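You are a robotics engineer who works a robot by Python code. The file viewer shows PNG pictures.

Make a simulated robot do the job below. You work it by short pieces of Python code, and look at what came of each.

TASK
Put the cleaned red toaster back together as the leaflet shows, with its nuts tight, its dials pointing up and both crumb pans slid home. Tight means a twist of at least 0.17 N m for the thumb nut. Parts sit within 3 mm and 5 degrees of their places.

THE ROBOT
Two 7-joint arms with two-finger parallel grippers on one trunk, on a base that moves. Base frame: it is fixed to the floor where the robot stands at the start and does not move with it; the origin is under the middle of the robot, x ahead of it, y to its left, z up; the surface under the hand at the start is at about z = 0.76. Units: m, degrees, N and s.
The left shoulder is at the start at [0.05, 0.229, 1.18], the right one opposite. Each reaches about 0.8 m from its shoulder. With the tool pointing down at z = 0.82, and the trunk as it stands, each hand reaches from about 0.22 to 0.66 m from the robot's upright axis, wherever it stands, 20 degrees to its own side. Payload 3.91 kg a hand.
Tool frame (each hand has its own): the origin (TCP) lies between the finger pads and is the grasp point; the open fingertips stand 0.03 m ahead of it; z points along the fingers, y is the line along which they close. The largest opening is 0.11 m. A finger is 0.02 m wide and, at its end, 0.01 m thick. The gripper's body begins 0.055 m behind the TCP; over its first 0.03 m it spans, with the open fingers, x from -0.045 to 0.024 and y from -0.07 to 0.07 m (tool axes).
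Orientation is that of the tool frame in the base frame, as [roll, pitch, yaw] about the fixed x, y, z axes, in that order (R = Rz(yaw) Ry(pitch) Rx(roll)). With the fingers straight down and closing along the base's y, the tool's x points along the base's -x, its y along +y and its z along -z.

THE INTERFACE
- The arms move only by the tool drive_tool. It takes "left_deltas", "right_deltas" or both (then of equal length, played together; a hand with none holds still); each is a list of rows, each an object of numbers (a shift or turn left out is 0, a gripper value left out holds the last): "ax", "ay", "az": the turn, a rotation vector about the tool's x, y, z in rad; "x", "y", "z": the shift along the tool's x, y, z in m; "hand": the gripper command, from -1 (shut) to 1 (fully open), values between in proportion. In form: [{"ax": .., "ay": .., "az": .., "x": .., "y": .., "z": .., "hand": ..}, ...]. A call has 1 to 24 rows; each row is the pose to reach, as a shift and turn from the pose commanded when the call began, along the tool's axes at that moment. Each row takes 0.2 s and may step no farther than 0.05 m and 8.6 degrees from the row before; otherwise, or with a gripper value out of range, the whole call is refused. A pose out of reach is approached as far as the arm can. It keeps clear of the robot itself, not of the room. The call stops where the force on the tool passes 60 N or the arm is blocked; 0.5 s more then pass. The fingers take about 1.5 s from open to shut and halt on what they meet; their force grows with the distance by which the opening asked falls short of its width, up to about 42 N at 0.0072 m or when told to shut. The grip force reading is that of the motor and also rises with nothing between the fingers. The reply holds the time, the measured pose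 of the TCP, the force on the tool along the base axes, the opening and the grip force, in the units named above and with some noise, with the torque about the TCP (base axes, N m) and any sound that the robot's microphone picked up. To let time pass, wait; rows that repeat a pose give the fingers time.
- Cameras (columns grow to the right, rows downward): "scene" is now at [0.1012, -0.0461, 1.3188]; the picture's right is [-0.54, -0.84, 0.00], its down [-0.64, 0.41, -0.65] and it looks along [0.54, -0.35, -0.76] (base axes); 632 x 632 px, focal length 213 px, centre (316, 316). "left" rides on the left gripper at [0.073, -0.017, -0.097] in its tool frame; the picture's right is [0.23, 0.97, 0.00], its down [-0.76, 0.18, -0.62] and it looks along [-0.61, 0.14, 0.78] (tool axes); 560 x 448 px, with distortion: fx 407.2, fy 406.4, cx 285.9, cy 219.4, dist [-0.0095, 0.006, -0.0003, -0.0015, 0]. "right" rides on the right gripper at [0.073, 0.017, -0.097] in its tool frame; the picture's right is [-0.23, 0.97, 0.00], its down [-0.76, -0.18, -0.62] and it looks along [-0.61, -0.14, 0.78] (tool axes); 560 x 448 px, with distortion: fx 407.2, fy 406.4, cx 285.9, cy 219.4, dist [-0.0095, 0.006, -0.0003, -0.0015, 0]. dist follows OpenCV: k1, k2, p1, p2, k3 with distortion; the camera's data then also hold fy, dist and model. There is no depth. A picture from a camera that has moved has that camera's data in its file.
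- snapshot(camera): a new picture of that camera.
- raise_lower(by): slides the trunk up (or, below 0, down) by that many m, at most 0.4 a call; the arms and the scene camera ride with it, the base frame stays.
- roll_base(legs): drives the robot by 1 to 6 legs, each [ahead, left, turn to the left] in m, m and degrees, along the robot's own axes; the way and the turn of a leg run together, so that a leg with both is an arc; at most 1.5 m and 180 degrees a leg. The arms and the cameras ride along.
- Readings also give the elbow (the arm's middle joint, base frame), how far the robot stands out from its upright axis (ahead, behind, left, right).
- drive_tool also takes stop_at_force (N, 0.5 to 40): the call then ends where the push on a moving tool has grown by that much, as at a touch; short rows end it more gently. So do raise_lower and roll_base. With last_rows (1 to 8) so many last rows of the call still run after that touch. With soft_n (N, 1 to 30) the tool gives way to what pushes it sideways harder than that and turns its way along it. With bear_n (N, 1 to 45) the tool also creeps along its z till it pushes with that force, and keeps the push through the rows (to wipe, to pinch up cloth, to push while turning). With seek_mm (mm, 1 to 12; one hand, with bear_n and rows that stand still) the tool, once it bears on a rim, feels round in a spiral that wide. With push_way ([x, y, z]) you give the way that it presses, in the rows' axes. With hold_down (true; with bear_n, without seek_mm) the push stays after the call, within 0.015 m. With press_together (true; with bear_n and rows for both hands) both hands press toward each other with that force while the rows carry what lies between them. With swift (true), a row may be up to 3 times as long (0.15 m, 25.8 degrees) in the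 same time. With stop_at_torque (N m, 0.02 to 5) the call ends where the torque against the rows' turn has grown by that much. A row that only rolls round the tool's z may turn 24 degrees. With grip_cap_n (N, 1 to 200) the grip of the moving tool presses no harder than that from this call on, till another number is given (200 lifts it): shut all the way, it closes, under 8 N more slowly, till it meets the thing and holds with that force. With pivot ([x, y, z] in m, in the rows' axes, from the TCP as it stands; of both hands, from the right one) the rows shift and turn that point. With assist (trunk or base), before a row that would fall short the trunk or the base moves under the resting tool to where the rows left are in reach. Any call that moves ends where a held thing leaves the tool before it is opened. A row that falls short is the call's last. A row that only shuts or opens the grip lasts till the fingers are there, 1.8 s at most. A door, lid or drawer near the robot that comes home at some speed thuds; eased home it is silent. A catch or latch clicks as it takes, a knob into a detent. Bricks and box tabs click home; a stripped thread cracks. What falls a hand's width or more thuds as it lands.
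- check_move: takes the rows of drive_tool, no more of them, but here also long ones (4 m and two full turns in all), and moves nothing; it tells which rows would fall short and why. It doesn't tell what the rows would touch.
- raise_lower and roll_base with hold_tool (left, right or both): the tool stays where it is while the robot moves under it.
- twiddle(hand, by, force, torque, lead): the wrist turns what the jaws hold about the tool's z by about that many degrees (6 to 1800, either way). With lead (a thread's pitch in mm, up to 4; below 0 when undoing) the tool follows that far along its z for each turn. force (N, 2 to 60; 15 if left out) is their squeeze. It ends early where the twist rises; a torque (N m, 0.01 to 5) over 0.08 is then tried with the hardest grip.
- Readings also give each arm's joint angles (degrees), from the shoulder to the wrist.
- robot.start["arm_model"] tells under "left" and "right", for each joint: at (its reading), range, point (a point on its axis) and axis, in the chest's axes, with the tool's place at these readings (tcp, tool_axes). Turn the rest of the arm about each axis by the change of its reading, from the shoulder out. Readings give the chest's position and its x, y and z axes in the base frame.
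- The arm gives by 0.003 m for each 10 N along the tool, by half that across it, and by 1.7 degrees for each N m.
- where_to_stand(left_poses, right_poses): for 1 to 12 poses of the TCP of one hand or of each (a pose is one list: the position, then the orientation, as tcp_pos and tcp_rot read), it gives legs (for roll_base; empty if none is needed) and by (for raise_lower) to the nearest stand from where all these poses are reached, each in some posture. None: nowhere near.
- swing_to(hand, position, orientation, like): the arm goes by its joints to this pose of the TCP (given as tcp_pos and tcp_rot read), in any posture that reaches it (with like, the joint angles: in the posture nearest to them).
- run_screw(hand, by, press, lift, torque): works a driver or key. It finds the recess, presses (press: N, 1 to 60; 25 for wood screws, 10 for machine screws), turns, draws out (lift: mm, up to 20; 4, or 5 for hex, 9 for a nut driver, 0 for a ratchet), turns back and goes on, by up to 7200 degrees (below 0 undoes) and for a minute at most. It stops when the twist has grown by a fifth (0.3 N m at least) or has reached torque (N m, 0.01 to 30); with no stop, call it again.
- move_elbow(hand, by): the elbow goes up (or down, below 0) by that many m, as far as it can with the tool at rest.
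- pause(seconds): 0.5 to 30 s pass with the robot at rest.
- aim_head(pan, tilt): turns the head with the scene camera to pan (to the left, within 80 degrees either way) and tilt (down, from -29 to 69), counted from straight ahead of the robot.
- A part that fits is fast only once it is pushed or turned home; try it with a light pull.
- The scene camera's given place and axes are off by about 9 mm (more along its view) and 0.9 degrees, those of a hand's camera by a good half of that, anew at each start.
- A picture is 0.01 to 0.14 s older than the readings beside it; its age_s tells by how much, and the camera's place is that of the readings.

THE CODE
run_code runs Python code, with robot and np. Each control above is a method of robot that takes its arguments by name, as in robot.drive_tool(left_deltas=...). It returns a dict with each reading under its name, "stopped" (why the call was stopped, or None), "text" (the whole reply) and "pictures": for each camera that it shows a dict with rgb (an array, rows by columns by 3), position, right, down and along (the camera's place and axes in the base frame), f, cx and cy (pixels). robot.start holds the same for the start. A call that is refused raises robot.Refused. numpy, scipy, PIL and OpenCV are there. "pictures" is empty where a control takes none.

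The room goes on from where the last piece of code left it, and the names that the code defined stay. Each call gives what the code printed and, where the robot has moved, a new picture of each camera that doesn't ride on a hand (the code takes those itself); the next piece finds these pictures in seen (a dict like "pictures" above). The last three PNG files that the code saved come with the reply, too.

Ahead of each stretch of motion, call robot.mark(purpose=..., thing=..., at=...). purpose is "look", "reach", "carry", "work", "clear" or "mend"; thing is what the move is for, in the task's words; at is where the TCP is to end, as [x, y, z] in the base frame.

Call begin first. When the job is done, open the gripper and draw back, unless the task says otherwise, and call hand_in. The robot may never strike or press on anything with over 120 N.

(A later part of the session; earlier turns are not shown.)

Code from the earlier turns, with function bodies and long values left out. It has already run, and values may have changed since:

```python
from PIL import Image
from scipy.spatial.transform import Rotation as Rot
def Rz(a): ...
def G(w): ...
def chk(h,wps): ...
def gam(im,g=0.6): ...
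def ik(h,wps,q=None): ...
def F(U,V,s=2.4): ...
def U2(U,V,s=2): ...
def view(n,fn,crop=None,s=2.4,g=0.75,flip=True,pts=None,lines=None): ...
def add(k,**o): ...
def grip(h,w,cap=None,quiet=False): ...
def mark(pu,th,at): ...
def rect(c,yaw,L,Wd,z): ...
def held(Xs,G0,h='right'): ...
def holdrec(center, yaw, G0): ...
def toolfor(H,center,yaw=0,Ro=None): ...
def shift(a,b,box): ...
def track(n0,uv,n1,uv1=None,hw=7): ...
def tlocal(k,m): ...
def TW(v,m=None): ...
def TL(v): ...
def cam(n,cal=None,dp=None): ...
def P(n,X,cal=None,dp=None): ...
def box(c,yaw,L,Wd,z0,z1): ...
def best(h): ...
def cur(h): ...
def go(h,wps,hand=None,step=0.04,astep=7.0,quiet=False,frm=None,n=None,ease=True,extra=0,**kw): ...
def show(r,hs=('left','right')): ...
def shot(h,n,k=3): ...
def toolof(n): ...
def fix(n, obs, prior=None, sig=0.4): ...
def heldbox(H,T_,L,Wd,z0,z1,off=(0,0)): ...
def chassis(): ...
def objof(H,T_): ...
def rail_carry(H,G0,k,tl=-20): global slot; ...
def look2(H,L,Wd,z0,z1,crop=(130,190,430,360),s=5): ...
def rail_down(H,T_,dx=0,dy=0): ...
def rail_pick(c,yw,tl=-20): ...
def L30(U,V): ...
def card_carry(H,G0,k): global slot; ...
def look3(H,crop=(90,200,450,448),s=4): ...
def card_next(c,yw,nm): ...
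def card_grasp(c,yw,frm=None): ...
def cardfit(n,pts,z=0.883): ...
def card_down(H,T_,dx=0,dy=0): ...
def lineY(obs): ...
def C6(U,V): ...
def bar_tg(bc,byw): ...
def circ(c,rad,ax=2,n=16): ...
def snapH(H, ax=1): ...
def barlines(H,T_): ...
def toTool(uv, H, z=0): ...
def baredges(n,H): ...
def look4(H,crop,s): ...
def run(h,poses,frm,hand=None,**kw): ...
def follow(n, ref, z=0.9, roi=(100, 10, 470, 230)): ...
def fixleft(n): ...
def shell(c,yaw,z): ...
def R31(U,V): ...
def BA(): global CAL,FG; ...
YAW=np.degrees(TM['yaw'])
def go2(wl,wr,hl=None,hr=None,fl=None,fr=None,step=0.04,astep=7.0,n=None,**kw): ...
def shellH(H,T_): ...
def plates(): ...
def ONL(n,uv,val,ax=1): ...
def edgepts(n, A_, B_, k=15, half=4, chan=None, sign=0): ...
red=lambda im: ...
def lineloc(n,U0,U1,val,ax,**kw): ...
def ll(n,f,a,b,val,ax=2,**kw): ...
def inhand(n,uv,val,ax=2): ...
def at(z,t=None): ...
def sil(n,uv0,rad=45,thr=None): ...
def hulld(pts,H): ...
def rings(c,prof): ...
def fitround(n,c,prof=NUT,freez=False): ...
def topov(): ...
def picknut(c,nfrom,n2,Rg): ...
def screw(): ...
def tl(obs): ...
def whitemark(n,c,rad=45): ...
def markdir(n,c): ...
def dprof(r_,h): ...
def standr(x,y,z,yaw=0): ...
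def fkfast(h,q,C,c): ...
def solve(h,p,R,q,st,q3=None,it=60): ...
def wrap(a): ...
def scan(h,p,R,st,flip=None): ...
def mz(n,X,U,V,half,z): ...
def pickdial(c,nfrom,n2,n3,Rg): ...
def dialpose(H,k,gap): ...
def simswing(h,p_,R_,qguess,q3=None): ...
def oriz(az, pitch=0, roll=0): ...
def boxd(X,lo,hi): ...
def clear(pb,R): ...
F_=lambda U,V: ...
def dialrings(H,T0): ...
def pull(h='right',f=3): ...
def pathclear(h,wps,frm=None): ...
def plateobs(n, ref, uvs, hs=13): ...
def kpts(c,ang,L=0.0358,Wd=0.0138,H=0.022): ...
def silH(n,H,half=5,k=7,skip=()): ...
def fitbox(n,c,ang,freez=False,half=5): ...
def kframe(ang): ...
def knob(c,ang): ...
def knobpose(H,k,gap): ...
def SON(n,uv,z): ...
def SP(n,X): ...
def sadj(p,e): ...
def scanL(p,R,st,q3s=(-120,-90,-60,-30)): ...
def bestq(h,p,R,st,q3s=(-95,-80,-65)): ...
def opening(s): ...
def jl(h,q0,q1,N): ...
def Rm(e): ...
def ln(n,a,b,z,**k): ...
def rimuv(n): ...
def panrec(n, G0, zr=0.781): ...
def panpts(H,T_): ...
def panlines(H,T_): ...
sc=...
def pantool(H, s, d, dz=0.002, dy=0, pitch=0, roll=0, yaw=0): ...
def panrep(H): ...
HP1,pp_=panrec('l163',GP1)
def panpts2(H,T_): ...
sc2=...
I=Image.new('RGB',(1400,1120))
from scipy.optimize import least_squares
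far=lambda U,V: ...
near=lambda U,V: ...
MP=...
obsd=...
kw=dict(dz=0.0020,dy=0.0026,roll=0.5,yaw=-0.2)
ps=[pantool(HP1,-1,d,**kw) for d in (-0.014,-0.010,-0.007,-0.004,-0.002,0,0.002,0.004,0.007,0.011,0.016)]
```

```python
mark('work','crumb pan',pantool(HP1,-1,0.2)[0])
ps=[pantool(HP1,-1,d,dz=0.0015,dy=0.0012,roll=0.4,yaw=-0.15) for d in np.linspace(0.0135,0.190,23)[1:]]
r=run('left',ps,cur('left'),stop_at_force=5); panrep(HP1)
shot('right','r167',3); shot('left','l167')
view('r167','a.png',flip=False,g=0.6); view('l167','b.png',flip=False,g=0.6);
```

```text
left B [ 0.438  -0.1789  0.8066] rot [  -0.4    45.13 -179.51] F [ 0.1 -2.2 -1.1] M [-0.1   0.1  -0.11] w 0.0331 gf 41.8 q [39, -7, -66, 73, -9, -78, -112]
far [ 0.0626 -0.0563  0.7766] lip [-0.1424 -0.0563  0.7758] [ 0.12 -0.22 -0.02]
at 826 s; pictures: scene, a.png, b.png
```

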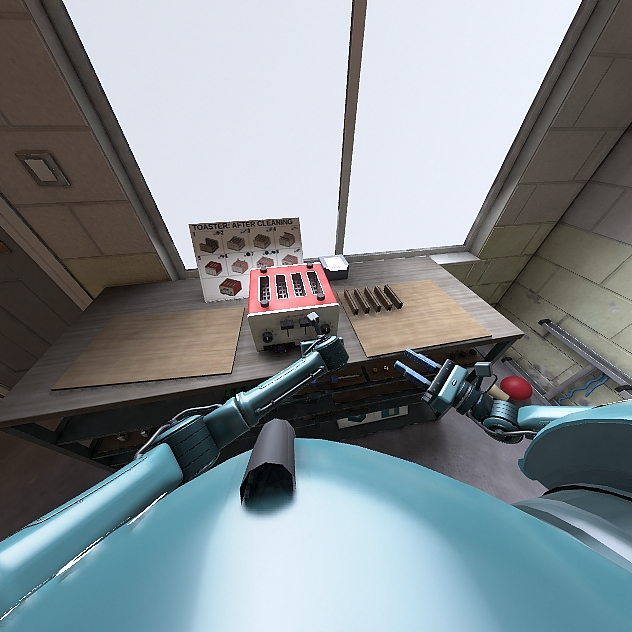

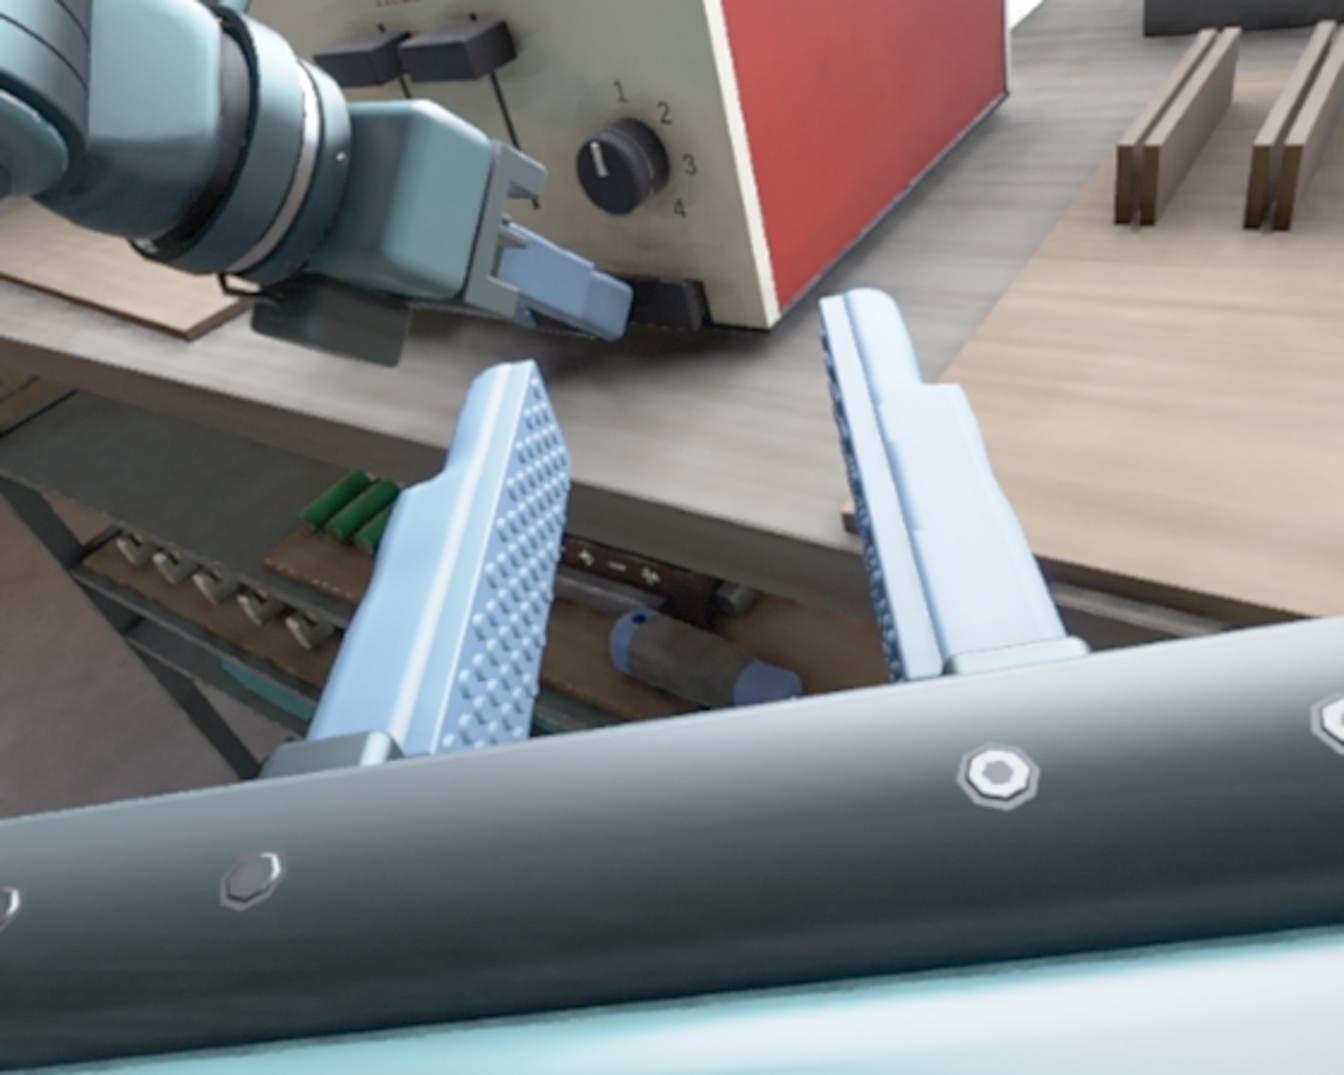

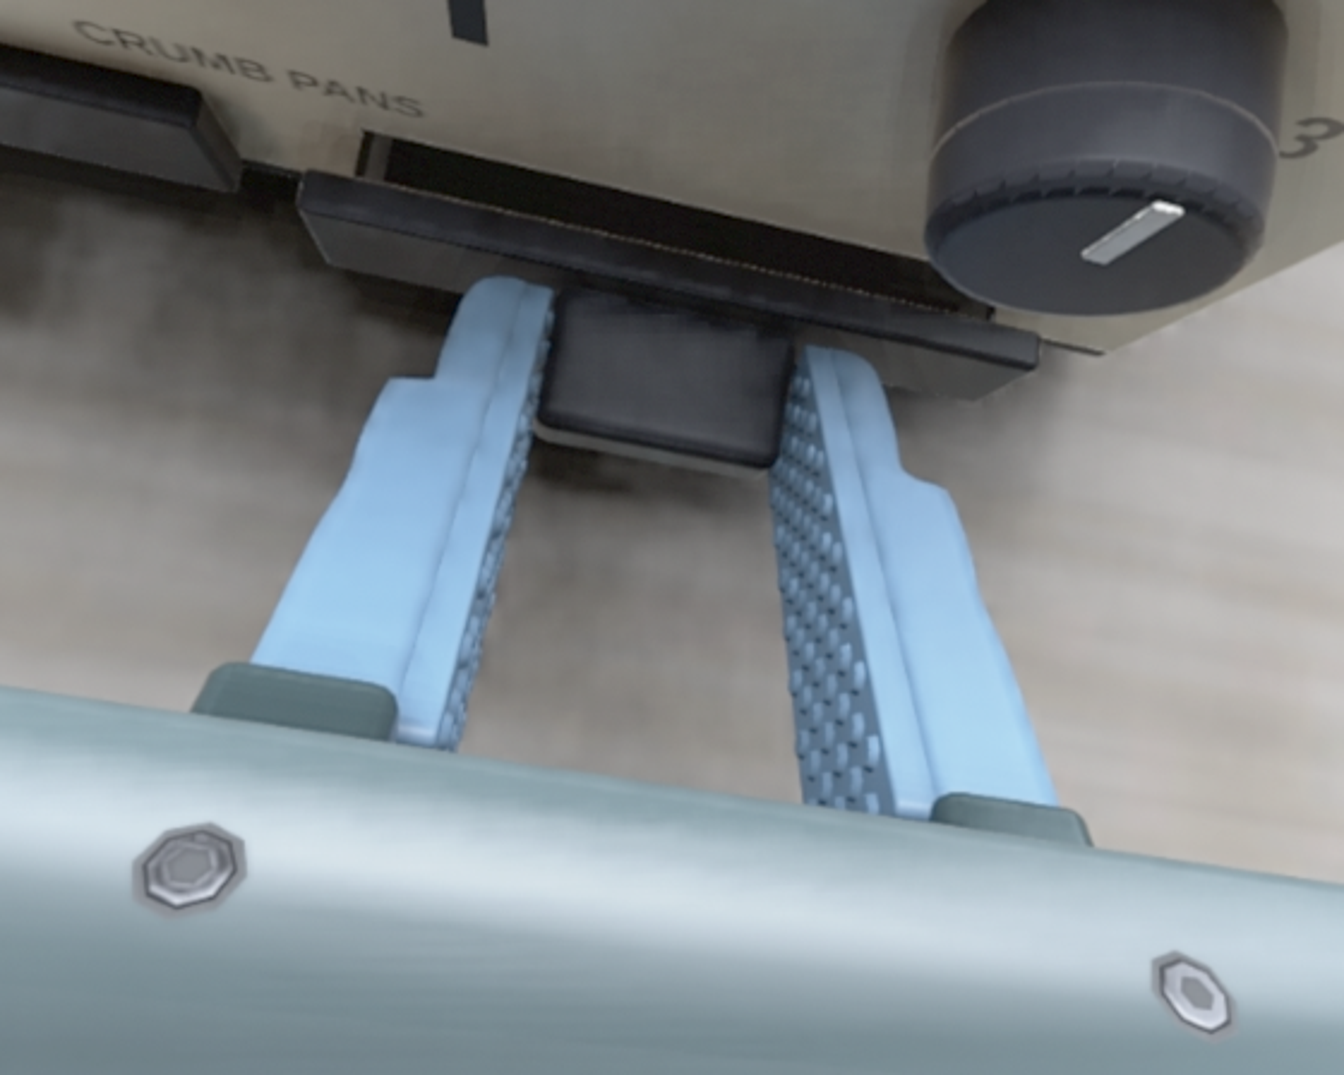

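```python
ps=[pantool(HP1,-1,d,dz=max(0.0016,0.004-0.0005*(i+1)),dy=0.0010,roll=0.1,yaw=-0.15,pitch=-0.1) for i,d in enumerate([0.1925,0.194,0.1955]+list(np.arange(0.197,0.2061,0.001)))]
r=run('left',ps,cur('left'),stop_at_force=5); panrep(HP1)
shot('right','r168',3); shot('left','l168')
view('r168','a.png',crop=(190,90,330,170),s=10,flip=False,g=0.5); view('l168','b.png',flip=False,g=0.6);
```

```text
STOPPED: stopped in row 11 (left hand): the force on the tool changed by as much as was asked; the commanded pose now lies on the row's line, as far along as the tool got
left B [ 0.4472 -0.1789  0.8031] rot [  -0.42   45.05 -179.48] F [-1.4 -2.7 -0.5] M [-0.11  0.09 -0.15] w 0.0331 gf 41.9 q [40, -8, -66, 71, -9, -76, -112]
  > stopped in row 11 (left hand): the force on the tool changed by as much as was asked; the commanded pose now lies on the row's line, as far along as the tool got
far [ 0.0717 -0.0563  0.7728] lip [-0.1333 -0.0564  0.7723] [ 0.14 -0.13  0.03]
at 829 s; pictures: scene, a.png, b.png
```

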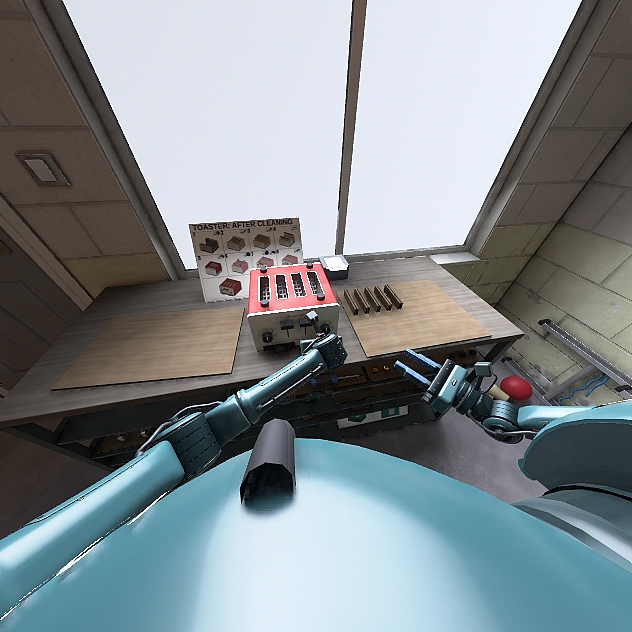

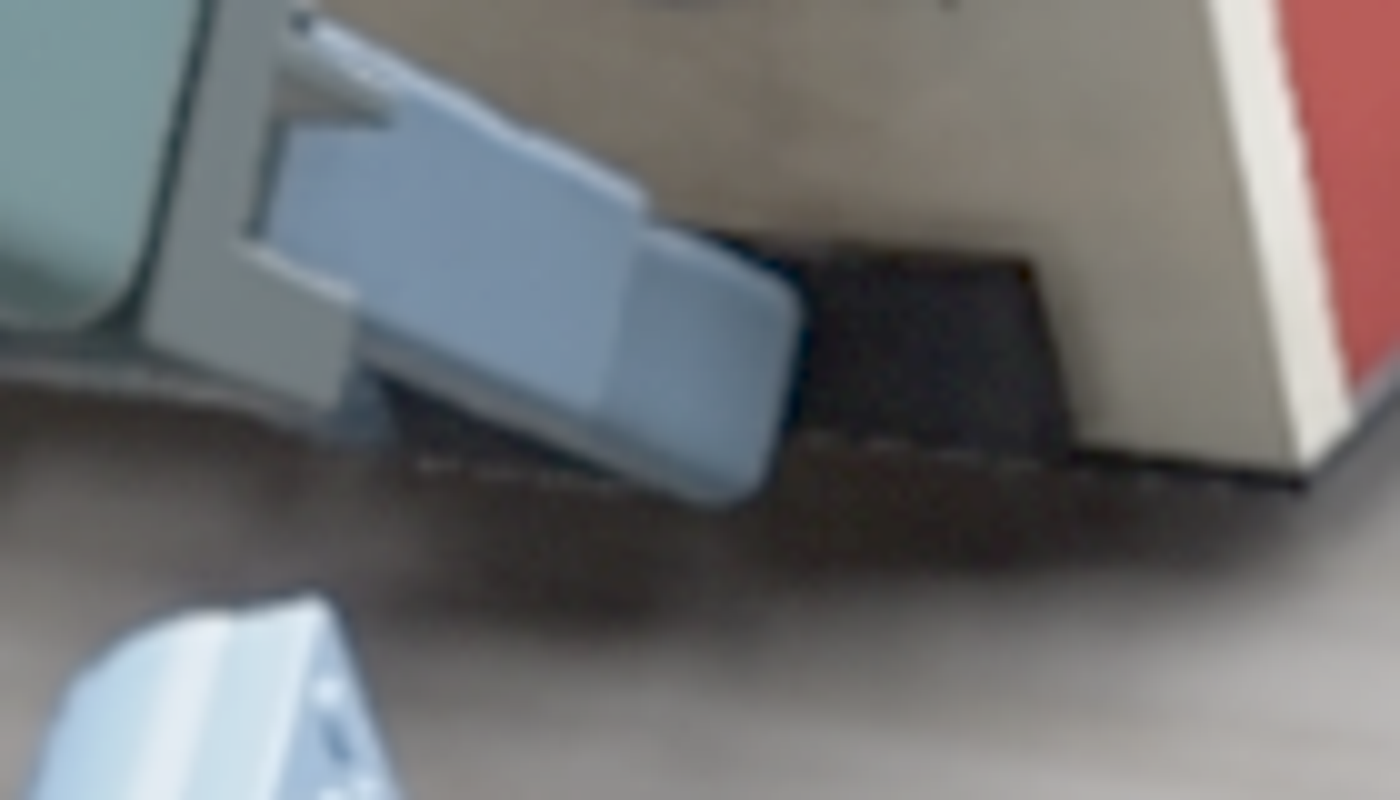

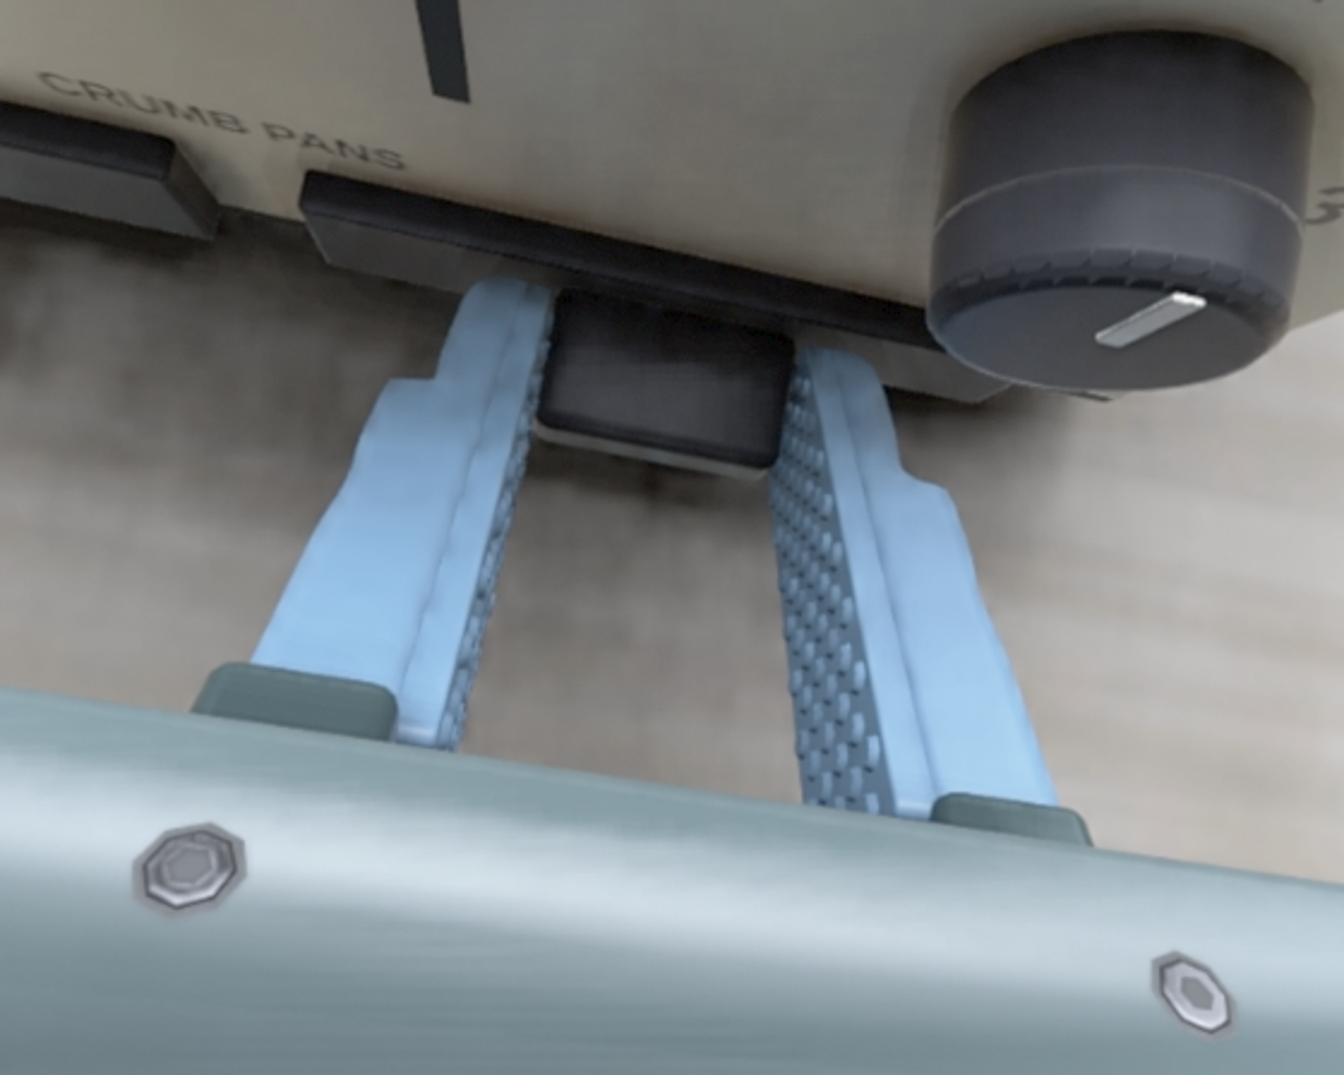

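```python
p_,R_=cur('left')
end=np.array([0.33,-0.10,0.885])
wps=[(p_+[-0.02,0,0.012],R_),(p_+[-0.05,0.012,0.035],R_),(end,oriz(-3,28))]
r=chk('left',wps); print(ik('left',wps))
if 'every row' in r['text']:
    mark('clear','crumb pan',end)
    r=grip('left',0.046,quiet=True)
    r=go('left',wps,n=8,hand=G(0.08))
    shot('right','r169',4); shot('left','l169',4)
    view('r169','a.png',crop=(80,0,440,180),s=4,flip=False,g=0.55); view('l169','b.png',flip=False,g=0.6)
    sc3=robot.snapshot(camera='scene')['pictures']['scene']['rgb']; Image.fromarray(gam(sc3,0.8)).crop((170,200,430,380)).resize((1430,990),Image.BICUBIC).save('s.png')
```

```text
every row is in reach
[  31.   14.  -76.  116.  -27.  -93. -109.]
left B [ 0.3316 -0.0997  0.8838] rot [  0.86  61.77 177.45] F [ 0.1 -1.   0.4] M [ 0.02 -0.02 -0.04] w 0.0799 gf 0.1 q [31, 14, -76, 117, -26, -92, -108]
at 832 s; pictures: scene, a.png, b.png, s.png
```

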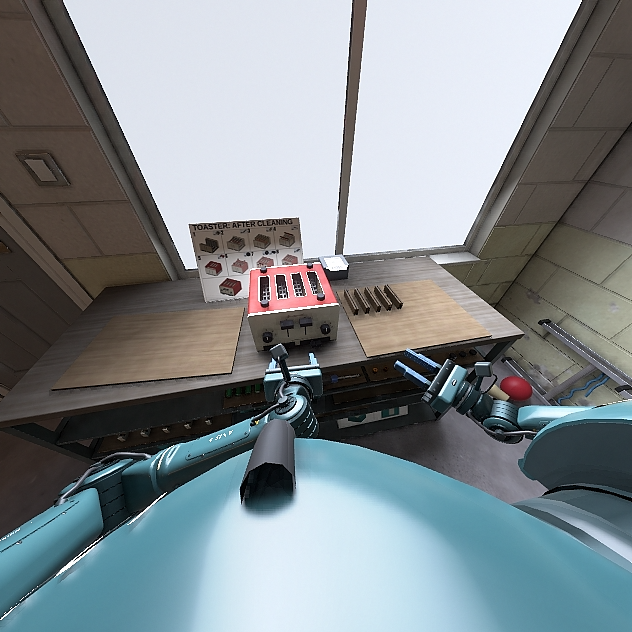

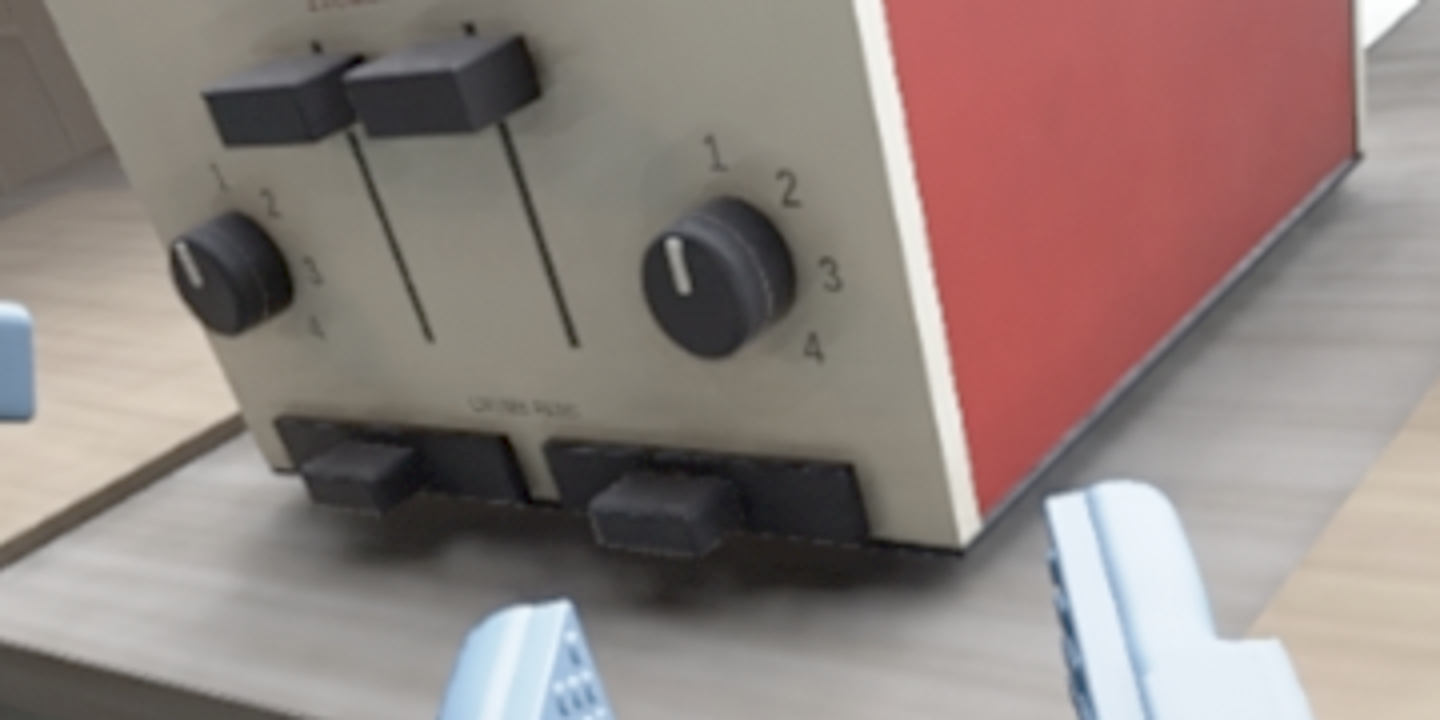

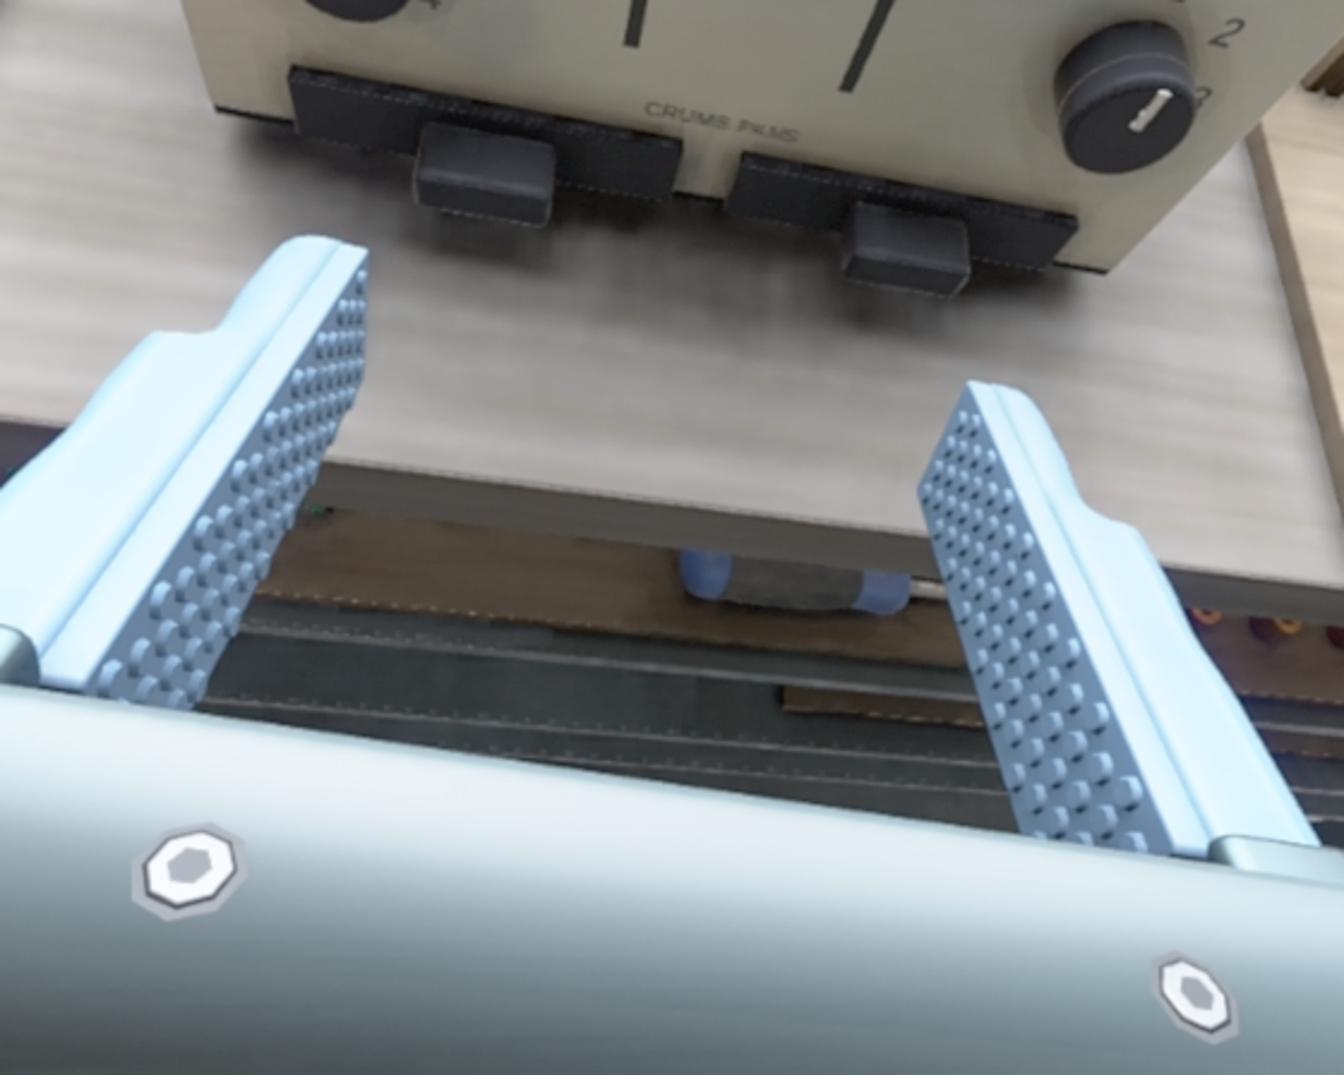

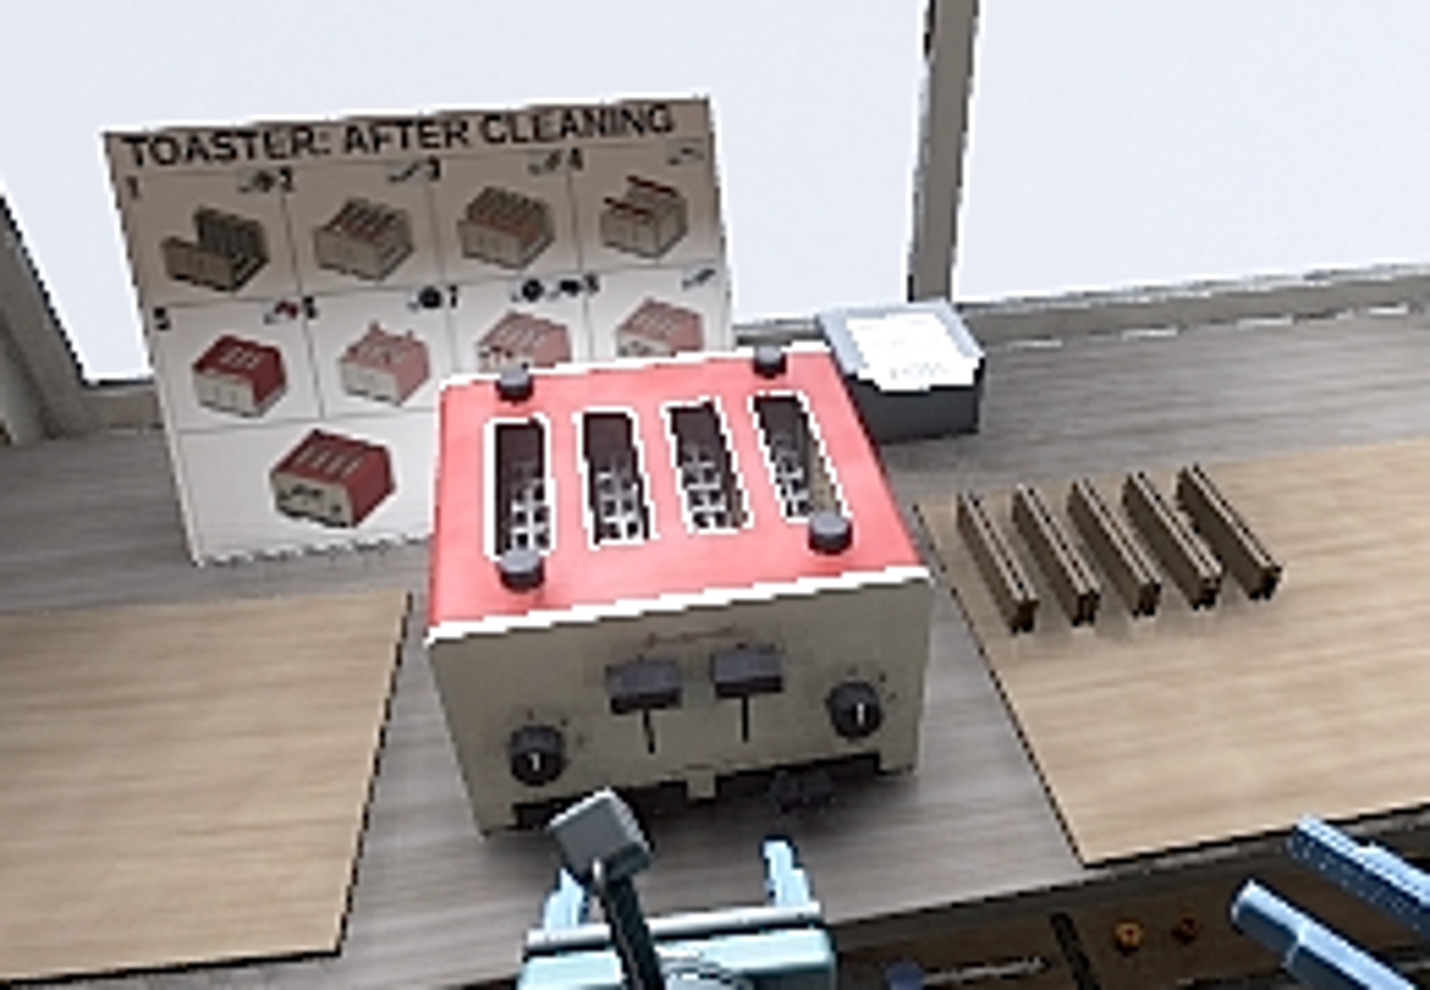

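```python
fu=lambda U,V: np.array([U,V])/2.4
for n,a,b in (('l160',fu(347,94),fu(373,177)),('l159',fu(383,5),fu(403,96)),('l167',fu(1170,205),fu(1093,260)),('l168',fu(1190,298),fu(1108,342)),('l169',fu(1166,94),fu(1136,129))):
    A1,B1=ONL(n,a,-0.148,0),ONL(n,b,-0.148,0); print(n,'mark from upright, deg',round(np.degrees(np.arctan2(A1[1]-B1[1],A1[2]-B1[2])),1))
for nm,uv in (('L pan L',fu(289,76)),('L pan R',fu(682,150)),('R pan L',fu(741,162)),('R pan R',fu(1078,226))): print(nm,np.round(ONL('l169',uv,0.7895,2),4))
print('plate foot',np.round(ONL('l169',fu(700,194),0.7712,2),4))
```

```text
l160 mark from upright, deg -1.3
l159 mark from upright, deg -0.8
l167 mark from upright, deg 2.1
l168 mark from upright, deg 1.9
l169 mark from upright, deg -0.8
L pan L [-0.132   0.1074  0.7895]
L pan R [-0.1317  0.0085  0.7895]
R pan L [-0.132  -0.0076  0.7895]
R pan R [-0.1317 -0.1073  0.7895]
plate foot [-0.1286 -0.0004  0.7712]
at 832 s; pictures: none, as the robot has not moved
```

Request:
hand_in()

```text
Handed in.
```

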